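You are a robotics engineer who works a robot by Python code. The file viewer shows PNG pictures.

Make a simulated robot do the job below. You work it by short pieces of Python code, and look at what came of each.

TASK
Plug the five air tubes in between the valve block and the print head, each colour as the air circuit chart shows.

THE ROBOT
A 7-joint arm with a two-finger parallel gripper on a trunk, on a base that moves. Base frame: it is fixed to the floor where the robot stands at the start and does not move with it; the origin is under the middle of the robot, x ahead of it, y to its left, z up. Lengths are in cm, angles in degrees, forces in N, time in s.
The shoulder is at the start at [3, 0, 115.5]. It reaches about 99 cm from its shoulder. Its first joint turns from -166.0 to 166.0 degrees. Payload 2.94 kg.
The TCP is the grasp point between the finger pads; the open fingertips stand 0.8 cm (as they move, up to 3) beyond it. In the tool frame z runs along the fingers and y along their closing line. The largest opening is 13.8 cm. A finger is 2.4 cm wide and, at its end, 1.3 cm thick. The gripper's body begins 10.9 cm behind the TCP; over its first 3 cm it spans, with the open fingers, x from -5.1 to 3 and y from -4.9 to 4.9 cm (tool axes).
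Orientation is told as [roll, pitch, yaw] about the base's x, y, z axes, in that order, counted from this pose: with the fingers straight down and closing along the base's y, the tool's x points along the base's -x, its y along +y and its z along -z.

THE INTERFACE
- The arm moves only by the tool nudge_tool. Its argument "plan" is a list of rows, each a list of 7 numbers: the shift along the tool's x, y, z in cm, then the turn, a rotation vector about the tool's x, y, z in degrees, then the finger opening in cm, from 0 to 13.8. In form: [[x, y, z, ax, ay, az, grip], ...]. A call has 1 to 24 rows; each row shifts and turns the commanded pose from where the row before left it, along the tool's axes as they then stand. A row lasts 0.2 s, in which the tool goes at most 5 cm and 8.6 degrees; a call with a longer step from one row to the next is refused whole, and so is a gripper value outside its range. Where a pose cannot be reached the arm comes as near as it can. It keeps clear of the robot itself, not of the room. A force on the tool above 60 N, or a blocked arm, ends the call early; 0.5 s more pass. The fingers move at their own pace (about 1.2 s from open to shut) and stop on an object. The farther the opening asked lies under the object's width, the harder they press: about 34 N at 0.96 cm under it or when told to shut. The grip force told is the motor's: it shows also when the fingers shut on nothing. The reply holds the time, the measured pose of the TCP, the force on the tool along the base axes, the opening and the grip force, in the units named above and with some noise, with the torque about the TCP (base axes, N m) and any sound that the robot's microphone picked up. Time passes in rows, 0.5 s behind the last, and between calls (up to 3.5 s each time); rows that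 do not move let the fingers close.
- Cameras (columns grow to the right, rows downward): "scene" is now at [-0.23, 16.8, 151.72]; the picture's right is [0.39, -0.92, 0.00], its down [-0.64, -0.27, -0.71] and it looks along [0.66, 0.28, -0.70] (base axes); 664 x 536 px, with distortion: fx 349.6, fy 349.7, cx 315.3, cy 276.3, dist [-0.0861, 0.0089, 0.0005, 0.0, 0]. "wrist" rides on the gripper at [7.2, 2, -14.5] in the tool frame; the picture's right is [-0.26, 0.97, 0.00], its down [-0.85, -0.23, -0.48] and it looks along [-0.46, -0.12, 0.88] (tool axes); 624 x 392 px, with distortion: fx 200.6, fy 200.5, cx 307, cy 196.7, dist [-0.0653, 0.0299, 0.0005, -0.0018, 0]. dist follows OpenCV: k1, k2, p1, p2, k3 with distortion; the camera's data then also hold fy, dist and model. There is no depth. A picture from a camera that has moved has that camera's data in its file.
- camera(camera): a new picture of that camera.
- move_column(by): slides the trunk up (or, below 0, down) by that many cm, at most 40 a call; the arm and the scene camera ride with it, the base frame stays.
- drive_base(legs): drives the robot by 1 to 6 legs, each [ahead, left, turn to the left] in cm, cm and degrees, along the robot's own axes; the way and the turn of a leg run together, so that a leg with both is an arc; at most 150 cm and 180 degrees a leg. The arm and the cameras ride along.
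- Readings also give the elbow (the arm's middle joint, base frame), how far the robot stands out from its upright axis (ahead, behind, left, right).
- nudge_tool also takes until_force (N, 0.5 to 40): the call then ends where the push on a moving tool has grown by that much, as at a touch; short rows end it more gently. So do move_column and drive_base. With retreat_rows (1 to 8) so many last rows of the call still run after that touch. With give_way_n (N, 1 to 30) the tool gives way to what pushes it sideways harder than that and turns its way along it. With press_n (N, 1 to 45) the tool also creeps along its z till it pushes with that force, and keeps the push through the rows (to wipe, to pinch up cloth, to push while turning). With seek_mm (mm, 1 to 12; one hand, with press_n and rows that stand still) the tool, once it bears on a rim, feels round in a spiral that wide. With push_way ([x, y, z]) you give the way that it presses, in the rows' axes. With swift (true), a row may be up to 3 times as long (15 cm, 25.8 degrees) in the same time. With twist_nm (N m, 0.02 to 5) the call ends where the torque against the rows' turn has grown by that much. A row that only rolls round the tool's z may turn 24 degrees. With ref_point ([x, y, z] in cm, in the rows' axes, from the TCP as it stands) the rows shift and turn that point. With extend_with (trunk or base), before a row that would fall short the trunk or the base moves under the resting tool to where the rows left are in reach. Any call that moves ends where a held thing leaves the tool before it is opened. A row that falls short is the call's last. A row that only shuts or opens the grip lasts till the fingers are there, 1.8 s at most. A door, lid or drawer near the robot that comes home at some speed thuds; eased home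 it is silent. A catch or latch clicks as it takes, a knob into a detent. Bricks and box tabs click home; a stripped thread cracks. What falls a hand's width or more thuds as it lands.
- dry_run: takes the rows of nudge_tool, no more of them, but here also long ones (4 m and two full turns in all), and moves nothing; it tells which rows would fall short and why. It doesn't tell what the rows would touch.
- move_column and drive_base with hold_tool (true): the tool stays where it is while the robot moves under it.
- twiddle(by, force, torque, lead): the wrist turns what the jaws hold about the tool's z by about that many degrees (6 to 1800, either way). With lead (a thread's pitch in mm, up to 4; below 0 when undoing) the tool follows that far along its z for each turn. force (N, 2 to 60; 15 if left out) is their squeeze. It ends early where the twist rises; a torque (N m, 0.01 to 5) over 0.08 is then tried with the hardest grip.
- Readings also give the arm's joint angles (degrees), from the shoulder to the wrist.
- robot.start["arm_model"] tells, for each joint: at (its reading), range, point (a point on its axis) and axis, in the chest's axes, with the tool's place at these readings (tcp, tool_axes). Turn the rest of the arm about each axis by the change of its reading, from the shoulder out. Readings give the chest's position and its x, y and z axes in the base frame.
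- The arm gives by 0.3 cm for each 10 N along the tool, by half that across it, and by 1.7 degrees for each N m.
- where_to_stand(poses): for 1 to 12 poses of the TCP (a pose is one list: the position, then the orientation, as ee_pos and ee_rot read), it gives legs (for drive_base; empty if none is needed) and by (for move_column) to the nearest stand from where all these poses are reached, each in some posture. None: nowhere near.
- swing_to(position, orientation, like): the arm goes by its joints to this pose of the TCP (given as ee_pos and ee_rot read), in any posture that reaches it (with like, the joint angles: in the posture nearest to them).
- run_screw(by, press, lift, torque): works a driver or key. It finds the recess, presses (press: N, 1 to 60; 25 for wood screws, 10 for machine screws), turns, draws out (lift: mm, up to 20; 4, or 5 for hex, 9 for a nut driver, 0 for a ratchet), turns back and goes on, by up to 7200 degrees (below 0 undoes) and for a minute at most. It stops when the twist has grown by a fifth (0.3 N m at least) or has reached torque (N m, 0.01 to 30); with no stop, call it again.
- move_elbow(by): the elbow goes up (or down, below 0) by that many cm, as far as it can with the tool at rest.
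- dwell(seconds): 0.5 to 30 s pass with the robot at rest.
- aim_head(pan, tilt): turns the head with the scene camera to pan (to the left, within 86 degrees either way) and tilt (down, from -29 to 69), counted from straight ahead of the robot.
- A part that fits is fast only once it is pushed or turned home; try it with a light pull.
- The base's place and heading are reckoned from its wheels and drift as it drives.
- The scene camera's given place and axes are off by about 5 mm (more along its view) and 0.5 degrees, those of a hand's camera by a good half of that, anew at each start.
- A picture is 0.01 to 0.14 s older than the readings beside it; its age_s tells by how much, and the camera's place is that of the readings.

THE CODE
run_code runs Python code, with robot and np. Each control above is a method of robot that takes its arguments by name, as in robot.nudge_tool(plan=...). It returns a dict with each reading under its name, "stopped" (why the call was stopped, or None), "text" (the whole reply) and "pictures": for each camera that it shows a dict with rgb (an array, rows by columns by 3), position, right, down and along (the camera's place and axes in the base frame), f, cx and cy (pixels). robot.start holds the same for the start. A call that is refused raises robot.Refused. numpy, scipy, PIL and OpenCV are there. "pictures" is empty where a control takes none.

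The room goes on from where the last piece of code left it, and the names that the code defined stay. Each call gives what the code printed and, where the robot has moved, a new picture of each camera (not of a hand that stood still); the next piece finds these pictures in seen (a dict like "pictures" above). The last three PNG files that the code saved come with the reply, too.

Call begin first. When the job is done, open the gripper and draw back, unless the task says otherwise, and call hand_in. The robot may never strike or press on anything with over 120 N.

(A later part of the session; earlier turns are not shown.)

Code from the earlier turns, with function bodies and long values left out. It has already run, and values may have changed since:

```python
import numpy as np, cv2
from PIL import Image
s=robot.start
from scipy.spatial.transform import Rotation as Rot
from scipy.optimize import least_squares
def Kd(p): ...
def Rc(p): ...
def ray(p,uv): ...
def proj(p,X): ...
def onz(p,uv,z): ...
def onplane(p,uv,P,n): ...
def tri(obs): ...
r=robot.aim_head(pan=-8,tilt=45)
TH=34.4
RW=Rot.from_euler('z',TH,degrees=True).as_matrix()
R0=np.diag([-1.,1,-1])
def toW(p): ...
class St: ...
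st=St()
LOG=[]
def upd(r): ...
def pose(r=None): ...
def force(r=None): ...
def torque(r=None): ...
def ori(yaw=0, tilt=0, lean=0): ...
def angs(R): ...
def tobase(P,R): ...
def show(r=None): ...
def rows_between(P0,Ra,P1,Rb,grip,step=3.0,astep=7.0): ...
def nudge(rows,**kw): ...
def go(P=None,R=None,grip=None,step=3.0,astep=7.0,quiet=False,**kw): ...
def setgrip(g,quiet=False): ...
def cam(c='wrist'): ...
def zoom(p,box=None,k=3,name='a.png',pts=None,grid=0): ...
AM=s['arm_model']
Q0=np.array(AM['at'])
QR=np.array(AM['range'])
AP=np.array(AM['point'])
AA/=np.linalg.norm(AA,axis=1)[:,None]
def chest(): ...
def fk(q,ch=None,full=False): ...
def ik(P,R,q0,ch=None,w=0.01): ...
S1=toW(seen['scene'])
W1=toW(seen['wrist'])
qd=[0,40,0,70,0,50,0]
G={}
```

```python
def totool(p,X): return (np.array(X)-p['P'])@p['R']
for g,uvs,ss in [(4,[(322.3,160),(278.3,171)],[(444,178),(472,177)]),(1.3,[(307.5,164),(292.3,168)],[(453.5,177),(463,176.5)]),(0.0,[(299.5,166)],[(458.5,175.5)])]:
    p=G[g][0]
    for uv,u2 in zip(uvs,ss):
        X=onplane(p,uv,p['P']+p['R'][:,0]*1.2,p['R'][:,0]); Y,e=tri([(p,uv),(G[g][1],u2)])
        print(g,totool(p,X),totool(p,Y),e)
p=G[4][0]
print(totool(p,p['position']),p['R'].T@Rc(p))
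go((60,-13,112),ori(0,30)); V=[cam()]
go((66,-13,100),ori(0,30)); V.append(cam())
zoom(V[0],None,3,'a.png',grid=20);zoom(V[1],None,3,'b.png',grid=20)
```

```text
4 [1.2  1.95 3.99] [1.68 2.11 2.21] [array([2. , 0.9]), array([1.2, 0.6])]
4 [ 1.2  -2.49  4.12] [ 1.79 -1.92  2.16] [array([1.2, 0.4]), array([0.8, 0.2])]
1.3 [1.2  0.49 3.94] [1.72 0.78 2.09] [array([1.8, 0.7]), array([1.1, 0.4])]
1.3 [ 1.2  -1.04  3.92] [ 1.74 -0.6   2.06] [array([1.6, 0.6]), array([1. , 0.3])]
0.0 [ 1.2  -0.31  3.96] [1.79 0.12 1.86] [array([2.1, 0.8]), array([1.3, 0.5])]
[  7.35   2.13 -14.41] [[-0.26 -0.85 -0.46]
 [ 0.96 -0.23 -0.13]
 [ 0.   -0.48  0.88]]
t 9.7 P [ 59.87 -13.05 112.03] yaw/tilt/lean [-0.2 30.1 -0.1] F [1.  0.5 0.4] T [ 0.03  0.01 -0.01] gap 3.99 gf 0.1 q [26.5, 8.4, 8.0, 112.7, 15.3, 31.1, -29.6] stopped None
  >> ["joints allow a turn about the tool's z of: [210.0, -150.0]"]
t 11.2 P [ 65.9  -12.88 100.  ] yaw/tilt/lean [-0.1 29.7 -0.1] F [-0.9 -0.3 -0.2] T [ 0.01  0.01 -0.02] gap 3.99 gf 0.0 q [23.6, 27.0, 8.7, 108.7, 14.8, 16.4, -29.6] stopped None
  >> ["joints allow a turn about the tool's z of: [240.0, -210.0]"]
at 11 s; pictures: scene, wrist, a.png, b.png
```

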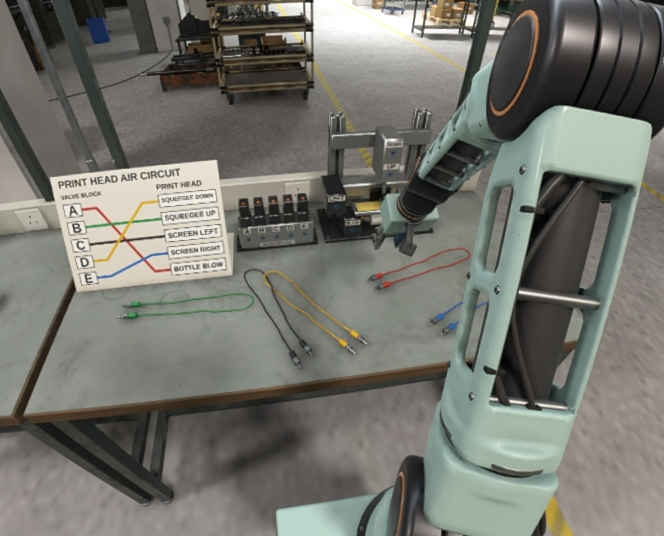

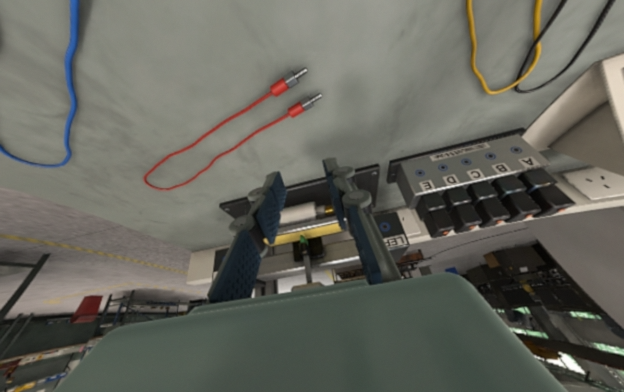

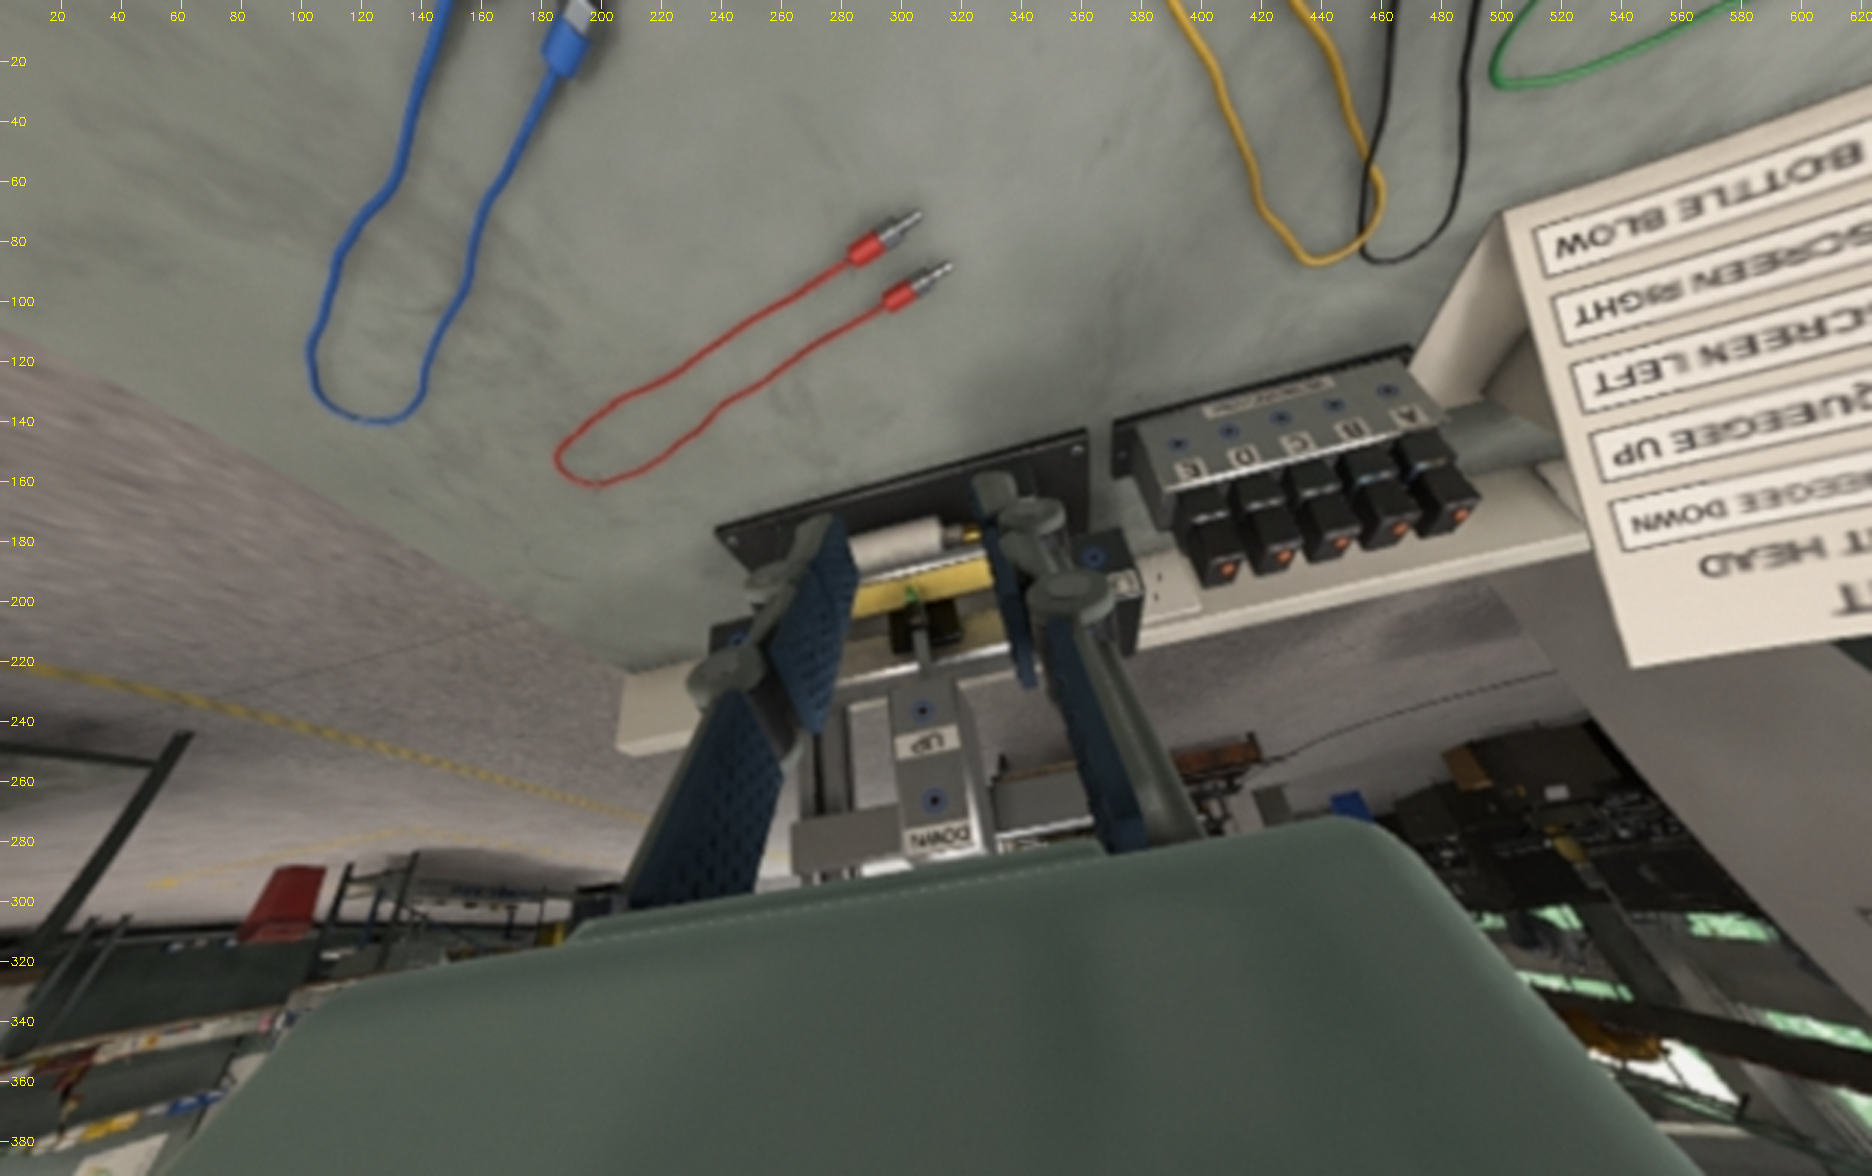

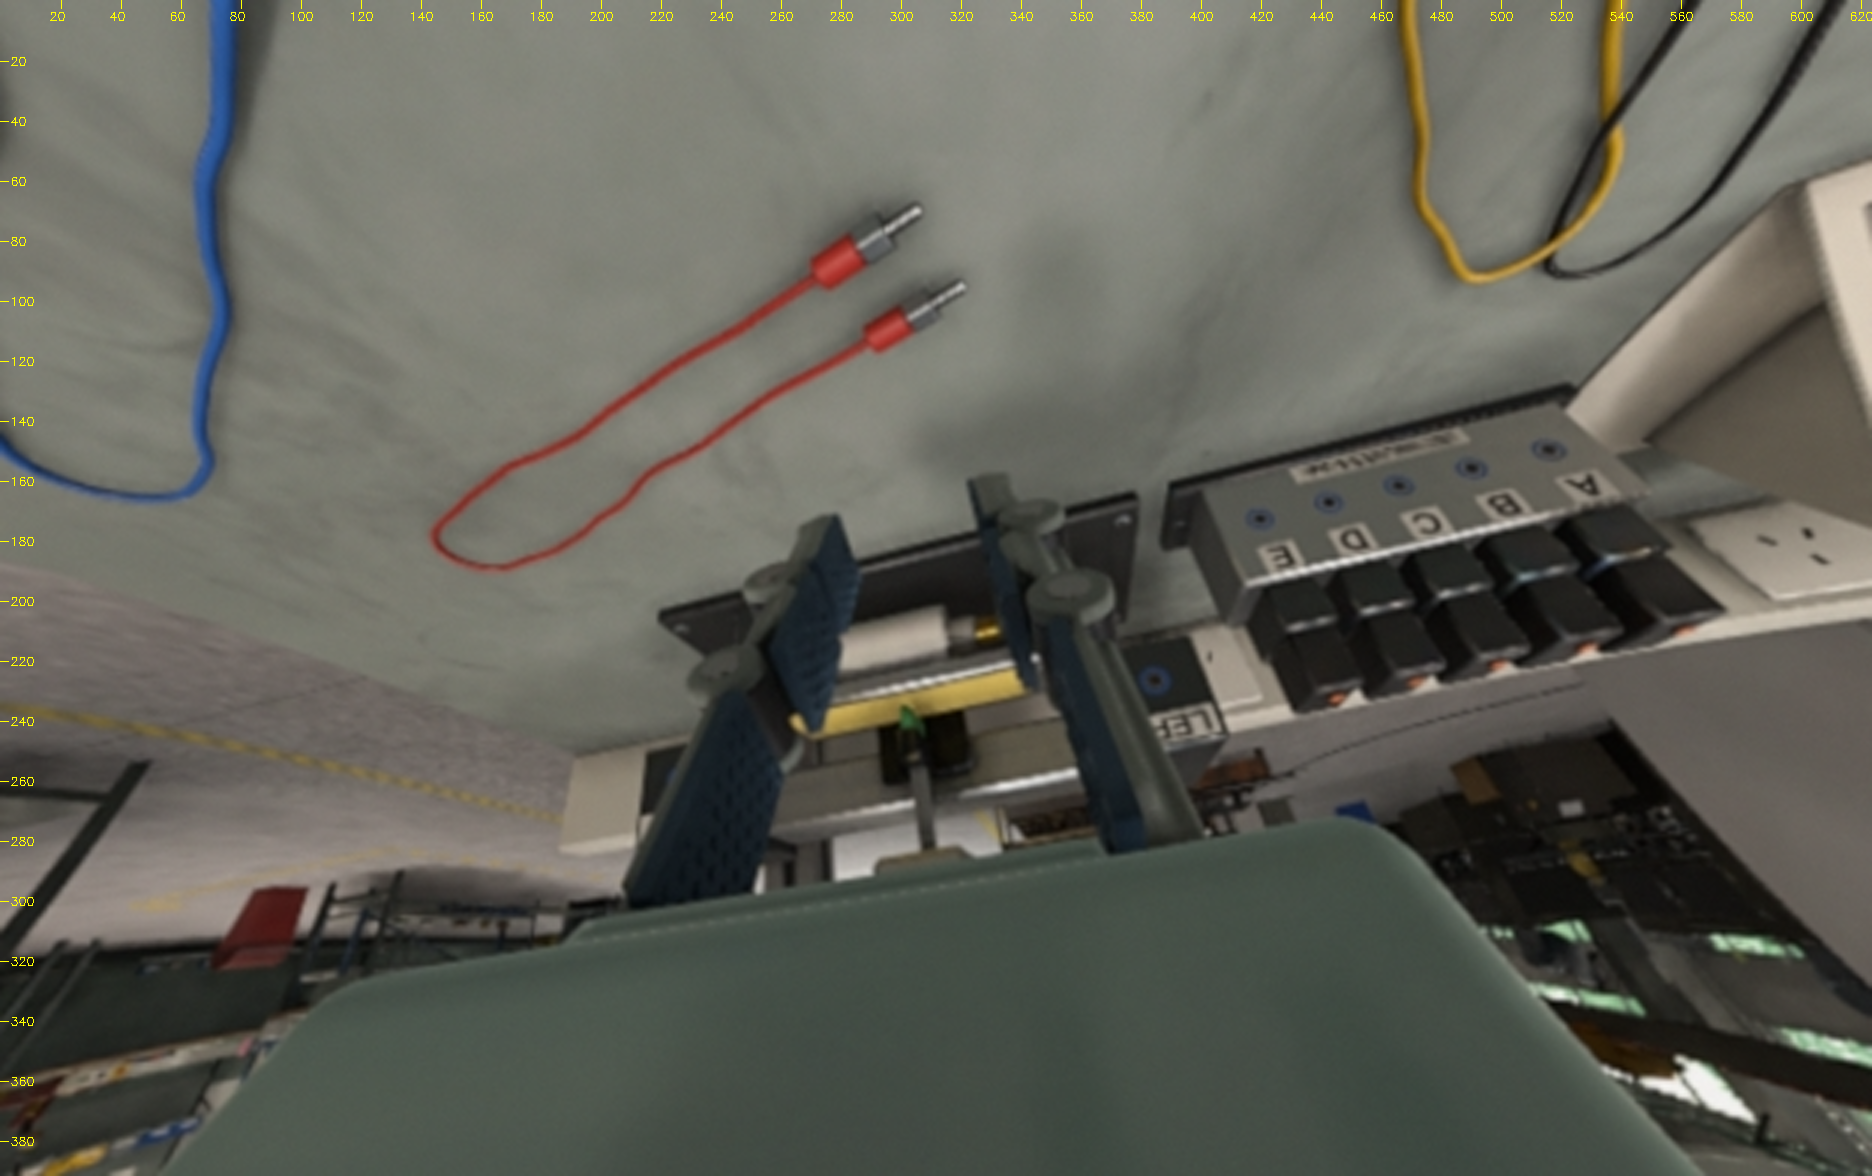

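```python
go((62,-5,108),ori(0,30),grip=6,quiet=True)
r=upd(robot.move_column(by=-10,hold_tool=True)); show()
def zf(p,box=None,k=3,name='a.png',pts=None):
    z=zoom(p,box,k,None,pts)[::-1,::-1].copy()
    if name: Image.fromarray(z).save(name)
    return z
def still(n=2):
    return nudge([[0,0,0,0,0,0,st.grip]]*n)
views=[((70,8,97),(0,35,0)),((73,4,95),(0,40,0)),((70,2,99),(25,30,20)),((70,5,100),(60,10,-25)),((68,0,103),(90,0,-35)),((70,-8,98),(0,40,-25)),((72,-12,95),(0,40,0)),((70,-22,100),(0,45,0)),((72,-26,103),(0,30,20)),((68,-15,105),(-50,15,25)),((68,-8,105),(-90,0,35)),((68,-15,110),(-20,40,0)),((72,-17,114),(0,40,0))]
for P,a in views:
    go(P,ori(*a),quiet=True); still(); V.append(cam()); show()
ims=[cv2.resize(p['rgb'],None,fx=0.75,fy=0.75,interpolation=cv2.INTER_AREA)[::-1,::-1] for p in V[2:]]
while len(ims)%4: ims.append(ims[0]*0)
Image.fromarray(np.vstack([np.hstack(ims[i:i+4]) for i in range(0,len(ims),4)])).save('a.png')
```

```text
t 14.5 P [ 62.04  -5.14 107.99] yaw/tilt/lean [ 0.4 30.1  0.4] F [-0.3 -0.2  0.6] T [-0.01 -0.02 -0.02] gap 6.01 gf 0.1 q [9.6, 5.5, 1.7, 105.9, 6.7, 38.9, -12.0] stopped None
t 16.8 P [69.82  7.92 96.81] yaw/tilt/lean [ 0.1 35.1 -0.2] F [0.5 0.4 0.6] T [ 0.    0.   -0.01] gap 6.01 gf 0.1 q [-13.1, 22.6, -4.6, 104.8, -12.7, 18.5, 20.5] stopped None
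  >> ['mean force: [0.19, 0.15, -0.04]', "joints allow a turn about the tool's z of: [210.0, -230.0]"]
t 18.1 P [73.28  3.99 95.03] yaw/tilt/lean [-0.2 39.8 -0.1] F [0.2 0.6 0.7] T [-0.01 -0.02  0.02] gap 6.01 gf 0.0 q [-6.7, 26.9, -3.0, 104.1, -12.2, 9.6, 16.4] stopped None
  >> ['mean force: [0.0, 0.1, 0.27]', "joints allow a turn about the tool's z of: [230.0, -240.0]"]
t 20.1 P [70.02  1.9  99.09] yaw/tilt/lean [24.9 30.1 20.2] F [0.1 1.2 0. ] T [-0.01 -0.03 -0.01] gap 6.01 gf 0.2 q [42.1, 38.2, 44.8, 86.7, 7.6, 47.0, -31.6] stopped None
  >> ['mean force: [0.05, -0.52, 0.21]', "joints allow a turn about the tool's z of: [230.0, -180.0]"]
t 22.9 P [ 69.85   5.09 100.08] yaw/tilt/lean [ 60.2  10.  -25.2] F [-0.8 -0.2 -0.5] T [-0.01 -0.02  0.02] gap 6.01 gf 0.0 q [15.7, 25.9, 30.5, 93.9, -32.1, 41.0, -32.4] stopped None
  >> ['mean force: [-0.08, -0.14, -0.03]', "joints allow a turn about the tool's z of: [270.0, -160.0]"]
t 24.6 P [ 67.99   0.16 102.98] yaw/tilt/lean [ 90.1  -0.1 -35.2] F [-0.  -0.4  0.2] T [ 0.02 -0.01  0.02] gap 6.01 gf 0.0 q [34.6, 17.8, 40.9, 105.4, -27.8, 27.7, -67.5] stopped None
  >> ['mean force: [0.02, -0.1, -0.24]', "joints allow a turn about the tool's z of: [310.0, -130.0]"]
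t 27.7 P [69.94 -8.07 97.77] yaw/tilt/lean [  0.1  39.7 -24.9] F [-0.1 -0.4 -0.2] T [ 0.01 -0.02 -0.02] gap 6.01 gf 0.1 q [-12.9, 21.8, -14.9, 111.0, -66.5, 15.5, 52.3] stopped None
  >> ['mean force: [-0.04, 0.0, 0.03]', "joints allow a turn about the tool's z of: [240.0, -230.0]"]
t 29.4 P [ 72.03 -12.04  95.12] yaw/tilt/lean [-0.1 40.3  0. ] F [ 0.4 -0.8 -0.3] T [0.02 0.01 0.04] gap 6.01 gf 0.1 q [41.9, 30.6, 34.4, 104.3, -30.2, 11.6, 10.7] stopped None
  >> ['mean force: [0.29, -0.19, 0.32]', "joints allow a turn about the tool's z of: [240.0, -220.0]"]
t 31.2 P [ 69.95 -22.09 100.18] yaw/tilt/lean [-0.1 45.  -0.1] F [-0.2  0.9 -0.3] T [-0.    0.01  0.03] gap 6.01 gf 0.0 q [67.8, 34.0, 53.8, 101.9, -26.1, 15.5, -6.6] stopped None
  >> ['mean force: [0.19, -0.07, 0.13]', "joints allow a turn about the tool's z of: [250.0, -200.0]"]
t 33.1 P [ 72.15 -26.03 102.74] yaw/tilt/lean [-0.1 29.8 20.1] F [0.1 0.  0.2] T [-0.01  0.01 -0.01] gap 6.01 gf 0.0 q [62.3, 53.1, 59.6, 63.2, -17.0, 60.0, -14.3] stopped None
  >> ['mean force: [0.08, 0.03, -0.05]', "joints allow a turn about the tool's z of: [210.0, -170.0]"]
t 35.4 P [ 67.84 -15.01 104.97] yaw/tilt/lean [-50.   15.4  25. ] F [ 0.7  0.1 -0.1] T [0.02 0.02 0.02] gap 6.01 gf 0.0 q [53.7, 25.9, 45.7, 90.7, -11.2, 43.3, 44.5] stopped None
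  >> ['mean force: [0.02, -0.06, -0.37]', "joints allow a turn about the tool's z of: [150.0, -250.0]"]
t 37.5 P [ 68.02  -8.   105.09] yaw/tilt/lean [-89.9  -0.   34.9] F [ 0.2 -0.1 -0.1] T [-0.02 -0.01  0.04] gap 6.01 gf 0.0 q [39.0, 16.5, 34.0, 101.5, -8.3, 30.1, 87.0] stopped None
  >> ['mean force: [-0.22, 0.22, 0.23]', "joints allow a turn about the tool's z of: [100.0, -300.0]"]
t 40.5 P [ 67.96 -15.02 110.02] yaw/tilt/lean [-19.8  39.8   0.1] F [-0.   1.   0.2] T [ 0.01 -0.01  0.01] gap 6.01 gf 0.1 q [47.1, 14.7, 41.4, 99.0, -30.3, 33.4, 30.3] stopped None
  >> ['mean force: [-0.01, 0.35, -0.12]', "joints allow a turn about the tool's z of: [150.0, -230.0]"]
t 42.1 P [ 72.26 -16.97 113.94] yaw/tilt/lean [-0.1 39.8  0.3] F [-0.2  0.5  0.8] T [ 0.   -0.01  0.01] gap 6.01 gf 0.2 q [59.9, 27.5, 57.0, 82.7, -20.5, 42.3, -3.5] stopped None
  >> ['mean force: [0.02, 0.3, 0.35]', "joints allow a turn about the tool's z of: [200.0, -190.0]"]
at 42 s; pictures: scene, wrist, a.png
```

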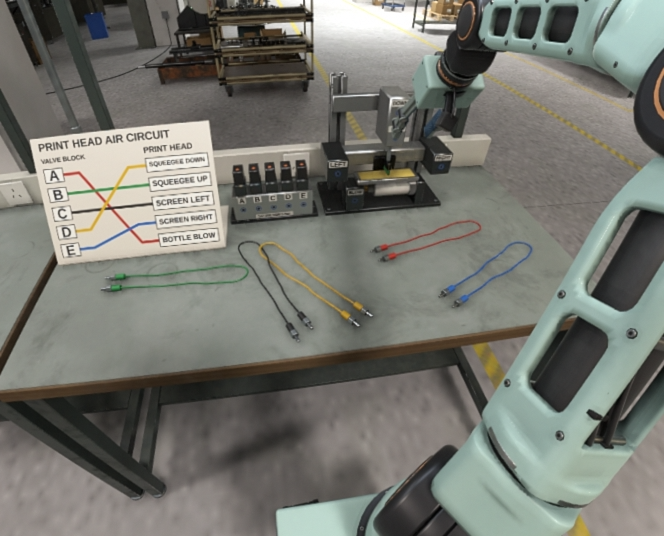

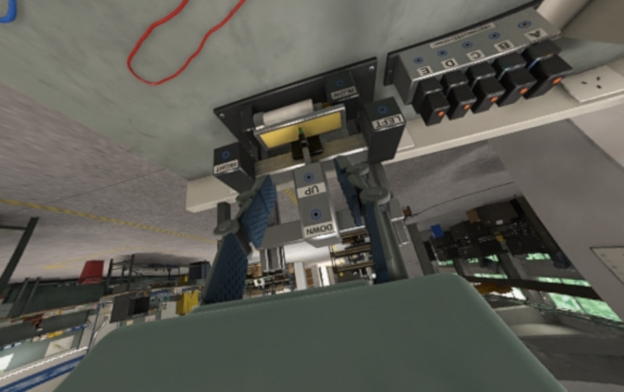

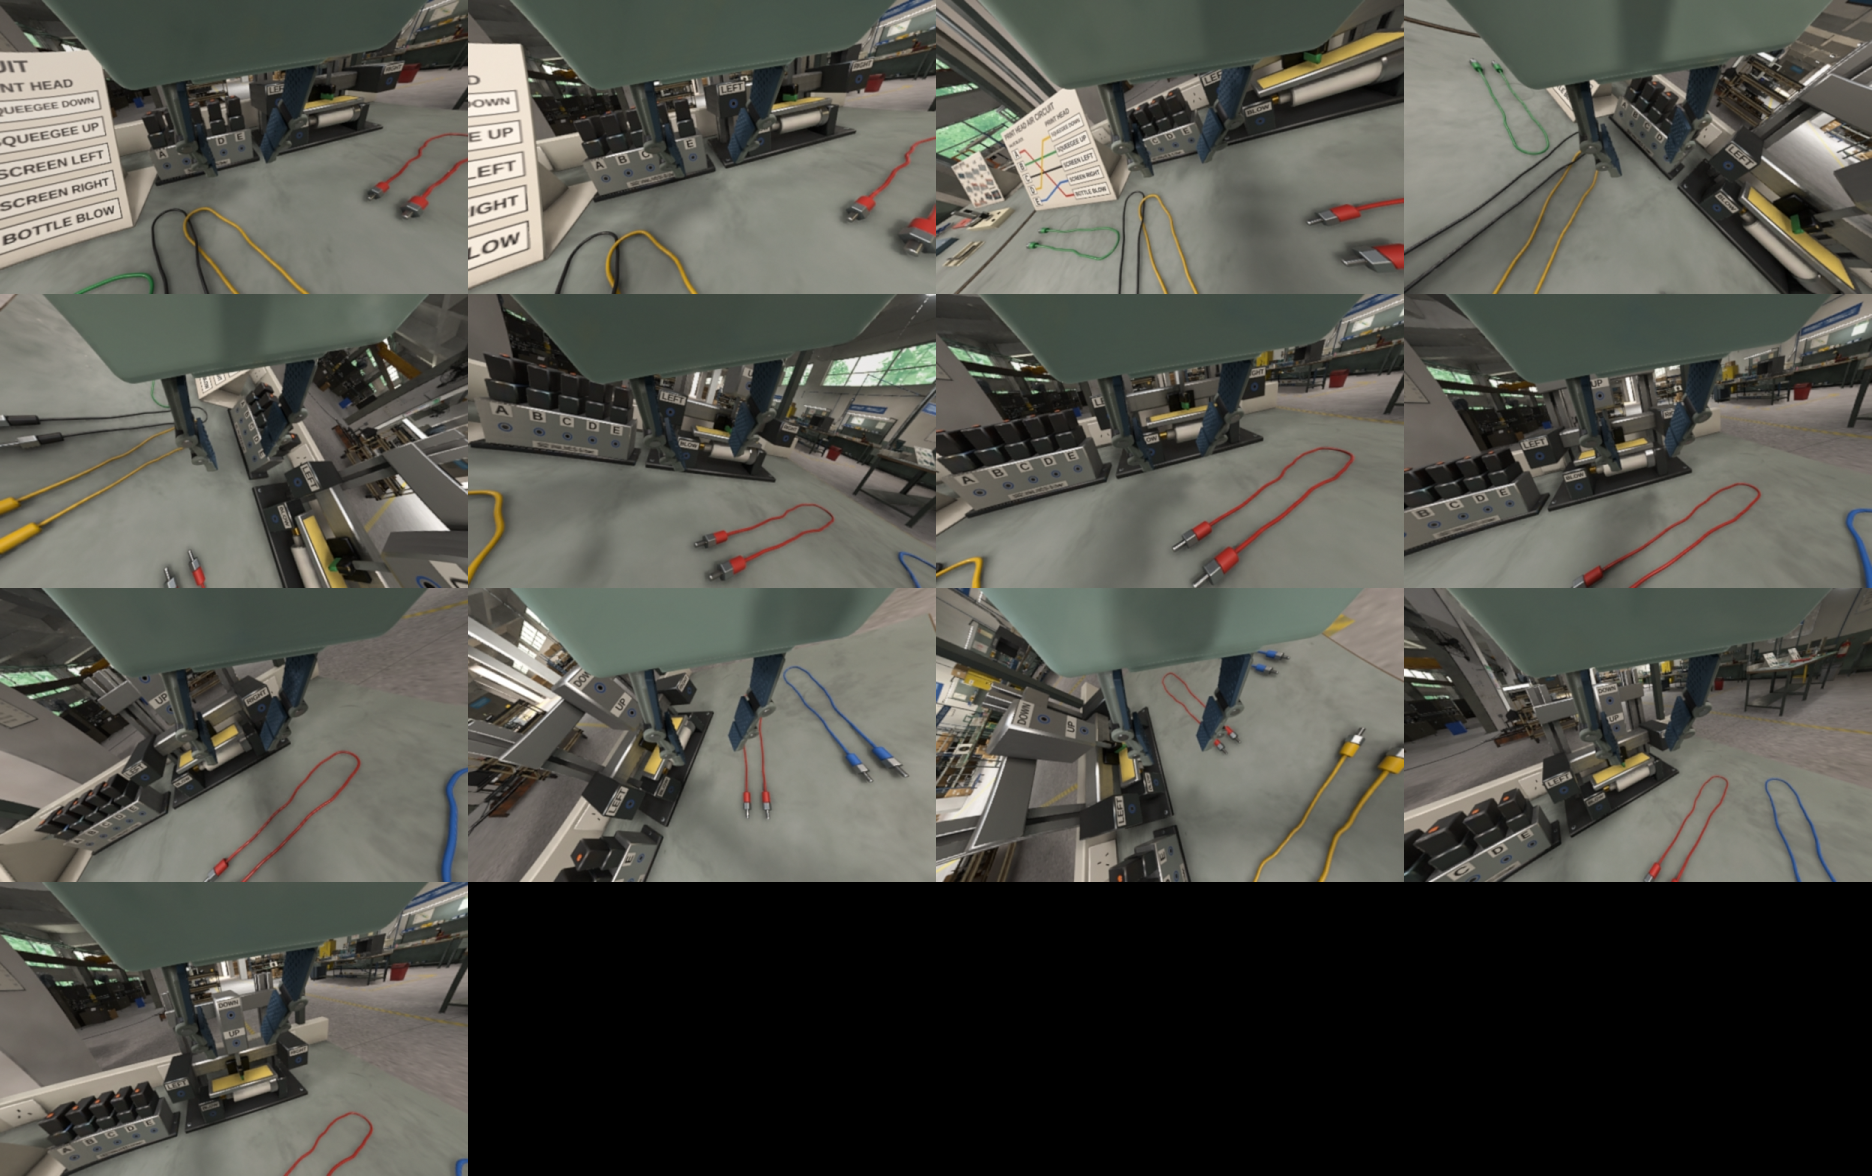

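```python
PORT={'A':[83.5,19.4,90.3],'B':[83.5,15.4,90.3],'C':[83.5,11.4,90.3],'D':[83.5,7.4,90.3],'E':[83.5,3.4,90.3],'BLOW':[83.6,-10.3,89.8],'LEFT':[83.6,-5.3,98.3],'UP':[83.8,-19.3,106.8],'DOWN':[83.8,-19.3,112.7],'RIGHT':[83.6,-33.3,98.3]}
PORT={k:np.array(v) for k,v in PORT.items()}
def rect(p,X,half=1.5,n=60,e1=(0,-1,0),e2=(0,0,-1)):
    a=(np.arange(n)+.5)/n*2*half-half
    U,Vv=np.meshgrid(a,a); Xs=X+U[...,None]*np.array(e1)+Vv[...,None]*np.array(e2)
    uv=proj(p,Xs.reshape(-1,3)).reshape(n,n,2).astype(np.float32)
    if np.dot(X-p['position'],p['along'])<3: return np.zeros((n,n,3),np.uint8)
    return cv2.remap(p['rgb'],uv[...,0],uv[...,1],cv2.INTER_CUBIC)
def sheet(views,ports,half=1.5,n=100,name='a.png'):
    rows=[]
    for k in ports:
        row=[]
        for p in views:
            z=rect(p,PORT[k],half,n).copy(); z[0]=255; z[:,0]=255
            z[n//2,:6]=(255,255,0);z[:6,n//2]=(255,255,0);z[n//2,-6:]=(255,255,0);z[-6:,n//2]=(255,255,0)
            row.append(z)
        rows.append(np.hstack(row))
    Image.fromarray(np.vstack(rows)).save(name)
sheet(V,PORT,2,110)
```

```text
at 42 s; pictures: a.png
```

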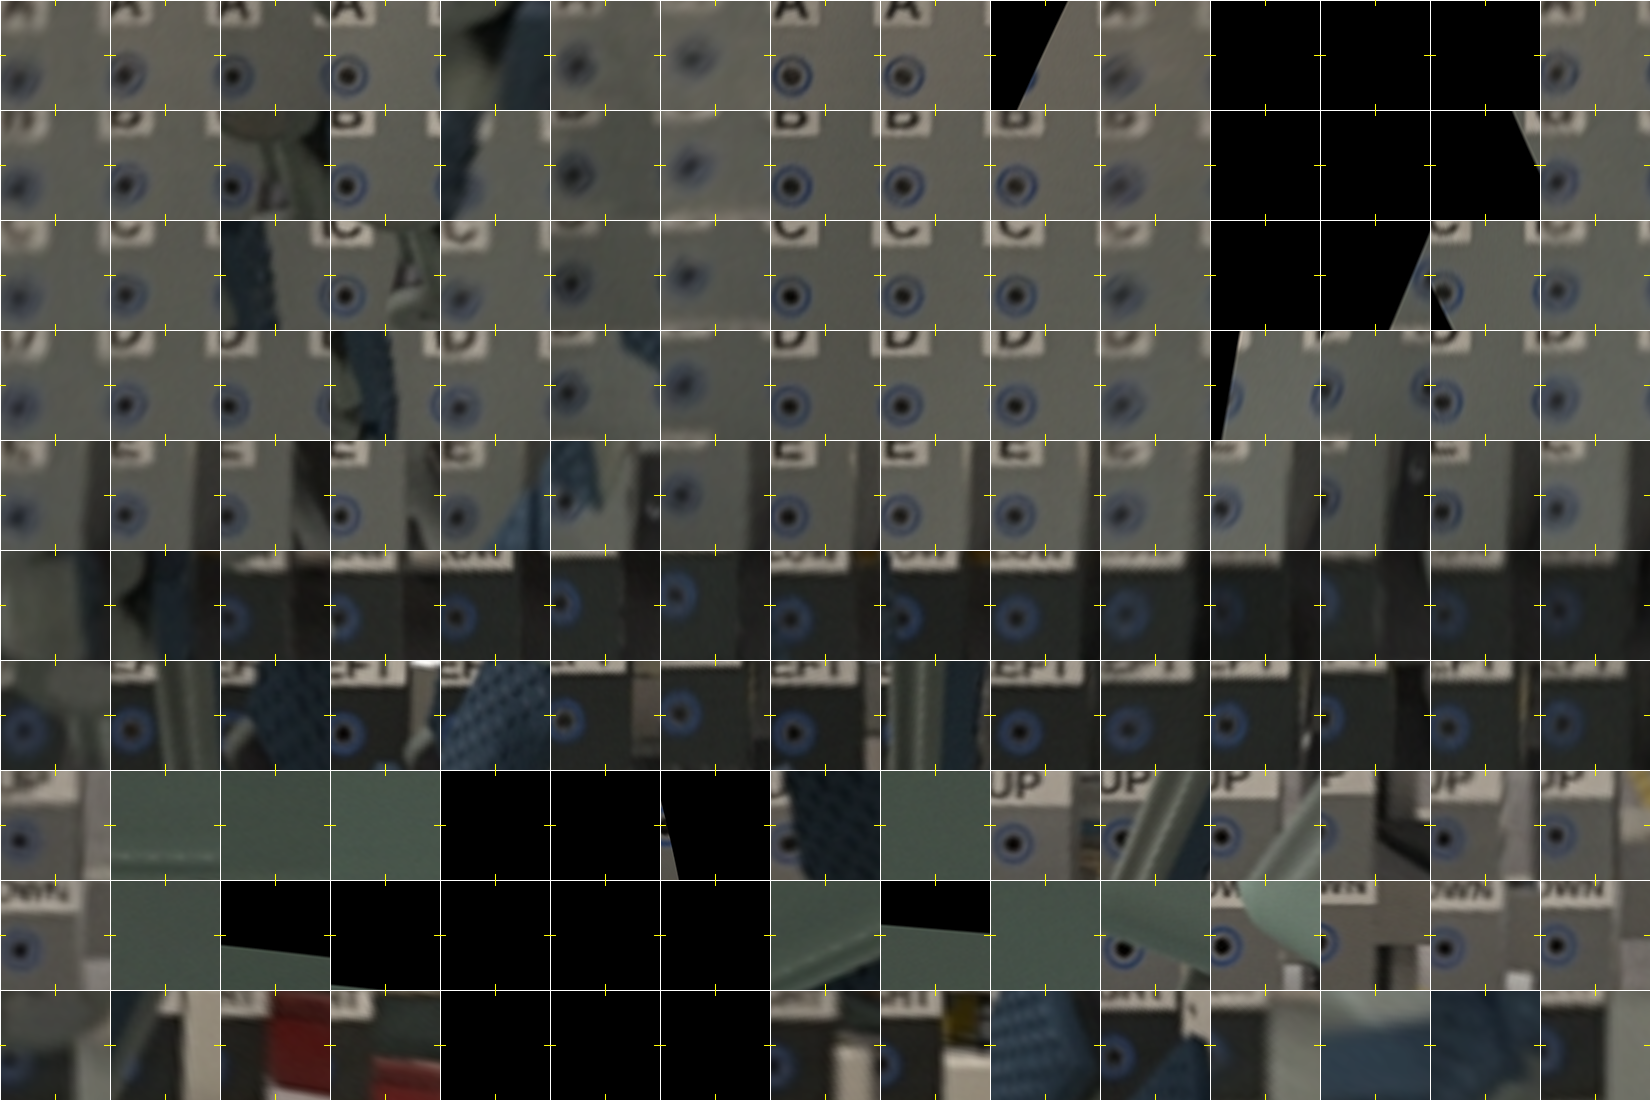

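```python
for k in PORT: PORT[k]=PORT[k]+np.array([0,1.4,-0.6])
PORT['RIGHT'][1]+=0.3
def findport(p,X,half=1.7,n=68,srch=0.75):
    z=rect(p,X,half,n).astype(float)
    a=(np.arange(n)+.5)/n*2*half-half; U,Vv=np.meshgrid(a,a)
    if (z.sum(2)[np.hypot(U,Vv)<1.1]==0).any(): return None
    def cost(c,ret=False):
        r=np.hypot(U-c[0],Vv-c[1]); w=np.clip((1.02-r)/0.1,0,1); m=w>0
        kn=np.linspace(0,1.05,9); B=np.clip(1-np.abs(r[m][:,None]-kn)/(kn[1]),0,1)
        ww=np.sqrt(w[m])[:,None]
        co=np.linalg.lstsq(B*ww,z[m]*ww,rcond=None)[0]
        res=((B@co-z[m])*ww); tot=((z[m]-np.average(z[m],0,w[m]))*ww)
        q=(res**2).sum()/(tot**2).sum()
        return (q,co) if ret else q
    bl=z[...,2]-z[...,0]
    k=np.arange(-20,21)*2*half/n; rr=np.hypot(*np.meshgrid(k,k)); T=np.exp(-((rr-0.58)/0.2)**2); T-=T.mean()
    m=cv2.filter2D(bl,-1,T); m[np.hypot(U,Vv)>srch]=-1e9
    i,j=np.unravel_index(m.argmax(),m.shape)
    from scipy.optimize import minimize
    c0=np.array([a[j],a[i]])
    o=minimize(cost,c0,method='Nelder-Mead',options=dict(initial_simplex=c0+np.array([[0,0],[.06,0],[0,.06]]),xatol=2e-3,fatol=1e-4))
    q,co=cost(o.x,True)
    blue=(co[4:6,2]-co[4:6,0]).max()-(co[7:,2]-co[7:,0]).mean()
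    Y=X+np.array([0,-o.x[0],-o.x[1]])
    return dict(uv=proj(p,Y),q=q,blue=blue,Y=Y,off=o.x)
OBS=[]
for i,p in enumerate(V):
    for k in PORT:
        d=findport(p,PORT[k])
        if d and d['q']<0.3 and d['blue']>6 and np.hypot(*d['off'])<0.9: OBS.append((i,k,d['uv'],d['q']))
print(len(OBS),{k:sum(o[1]==k for o in OBS) for k in PORT})
def corr(p,c):
    q=dict(p); R=Rc(p)
    q['position']=p['position']+R@c[:3]; R2=R@Rot.from_rotvec(np.radians(c[3:6])).as_matrix()
    q['right'],q['down'],q['along']=R2.T
    return q
keys=list(PORT)
def ba(OBS,V,pv=True):
    nv=len(V)
    def f(x):
        c=x[:6];X=x[6:36].reshape(10,3); e=x[36:].reshape(nv,6)
        Vs=[corr(p,c+e[i]) for i,p in enumerate(V)]
        res=[(proj(Vs[i],X[keys.index(k)])-uv)/0.25 for i,k,uv,q in OBS]
        return np.r_[np.ravel(res),c[:3]/0.4,c[3:]/0.4,(e[:,:3]/0.03).ravel(),(e[:,3:]/0.05).ravel()]
    o=least_squares(f,np.r_[np.zeros(6),np.ravel([PORT[k] for k in keys]),np.zeros(6*nv)],loss='soft_l1')
    return o
o=ba(OBS,V)
CC=o.x[:6]; print(CC.round(3)); res=o.fun[:2*len(OBS)].reshape(-1,2)*.25; print('rms',res.std(),np.abs(res).max())
sd=np.sqrt(np.diag(np.linalg.inv(o.jac.T@o.jac))); print(sd[:6].round(3))
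for i,k in enumerate(keys): print(k,o.x[6+3*i:9+3*i],sd[6+3*i:9+3*i])
print(o.x[36:].reshape(-1,6))
```

```text
96 {'A': 10, 'B': 11, 'C': 11, 'D': 12, 'E': 14, 'BLOW': 9, 'LEFT': 12, 'UP': 6, 'DOWN': 5, 'RIGHT': 6}
[ 0.33 -0.01 -0.03 -0.36 -0.09 -0.11]
rms 0.09180362460610862 0.35424867488313794
[0.06 0.06 0.08 0.07 0.1  0.07]
A [84.09 21.33 89.37] [0.1  0.07 0.09]
B [84.14 17.31 89.37] [0.09 0.06 0.09]
C [84.16 13.28 89.38] [0.08 0.05 0.08]
D [84.19  9.28 89.37] [0.08 0.04 0.08]
E [84.22  5.25 89.37] [0.07 0.04 0.08]
BLOW [84.37 -8.77 89.17] [0.07 0.04 0.08]
LEFT [84.33 -3.75 97.69] [0.06 0.04 0.07]
UP [ 84.48 -17.79 106.37] [0.08 0.05 0.07]
DOWN [ 84.46 -17.78 112.4 ] [0.11 0.06 0.08]
RIGHT [ 84.53 -31.76  97.71] [0.09 0.07 0.08]
[[ 0.02  0.02 -0.02 -0.03  0.15  0.02]
 [-0.01 -0.    0.02 -0.01 -0.12 -0.01]
 [-0.01 -0.02  0.03  0.04  0.01 -0.01]
 [ 0.01 -0.03 -0.01  0.04  0.02 -0.01]
 [ 0.04  0.02  0.   -0.04  0.06  0.  ]
 [-0.02 -0.01 -0.05  0.02 -0.04  0.01]
 [-0.   -0.03 -0.    0.05 -0.01  0.01]
 [ 0.04  0.07  0.01 -0.07  0.    0.  ]
 [-0.   -0.02 -0.01  0.04  0.01  0.  ]
 [ 0.02  0.   -0.02 -0.    0.05 -0.01]
 [ 0.    0.01  0.02 -0.02 -0.01  0.02]
 [-0.   -0.04 -0.01  0.07 -0.   -0.01]
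 [-0.04  0.01  0.05 -0.02 -0.09  0.  ]
 [ 0.    0.01 -0.   -0.02  0.   -0.01]
 [-0.04  0.03 -0.01 -0.02 -0.02 -0.01]]
at 42 s; pictures: none, as the robot has not moved
```

```python
for i,k in enumerate(keys): PORT[k]=o.x[6+3*i:9+3*i].copy()
Vraw=V; V=[corr(p,CC+o.x[36+6*i:42+6*i]) for i,p in enumerate(Vraw)]
_cam=cam
def cam(c='wrist'):
    p=_cam(c)
    return corr(p,CC) if c=='wrist' else p
def top(p,C,half=5,n=500,z=None):
    return rect(p,np.array(C,float),half,n,e1=(0,-1,0),e2=(-1,0,0))
Image.fromarray(np.vstack([np.hstack([top(V[i],(65.5,-13,86.9),5,450) for i in ii]) for ii in ((0,1,4,7),(8,11,12,13))])).save('a.png')
zoom(V[8],(200,0,400,150),8,'b.png',grid=10)
Image.fromarray(np.hstack([zoom(V[2],(380,30,624,330),3.5,None,grid=20),zoom(V[4],(340,70,584,370),3.5,None,grid=20)])).save('c.png')
```

```text
at 42 s; pictures: a.png, b.png, c.png
```

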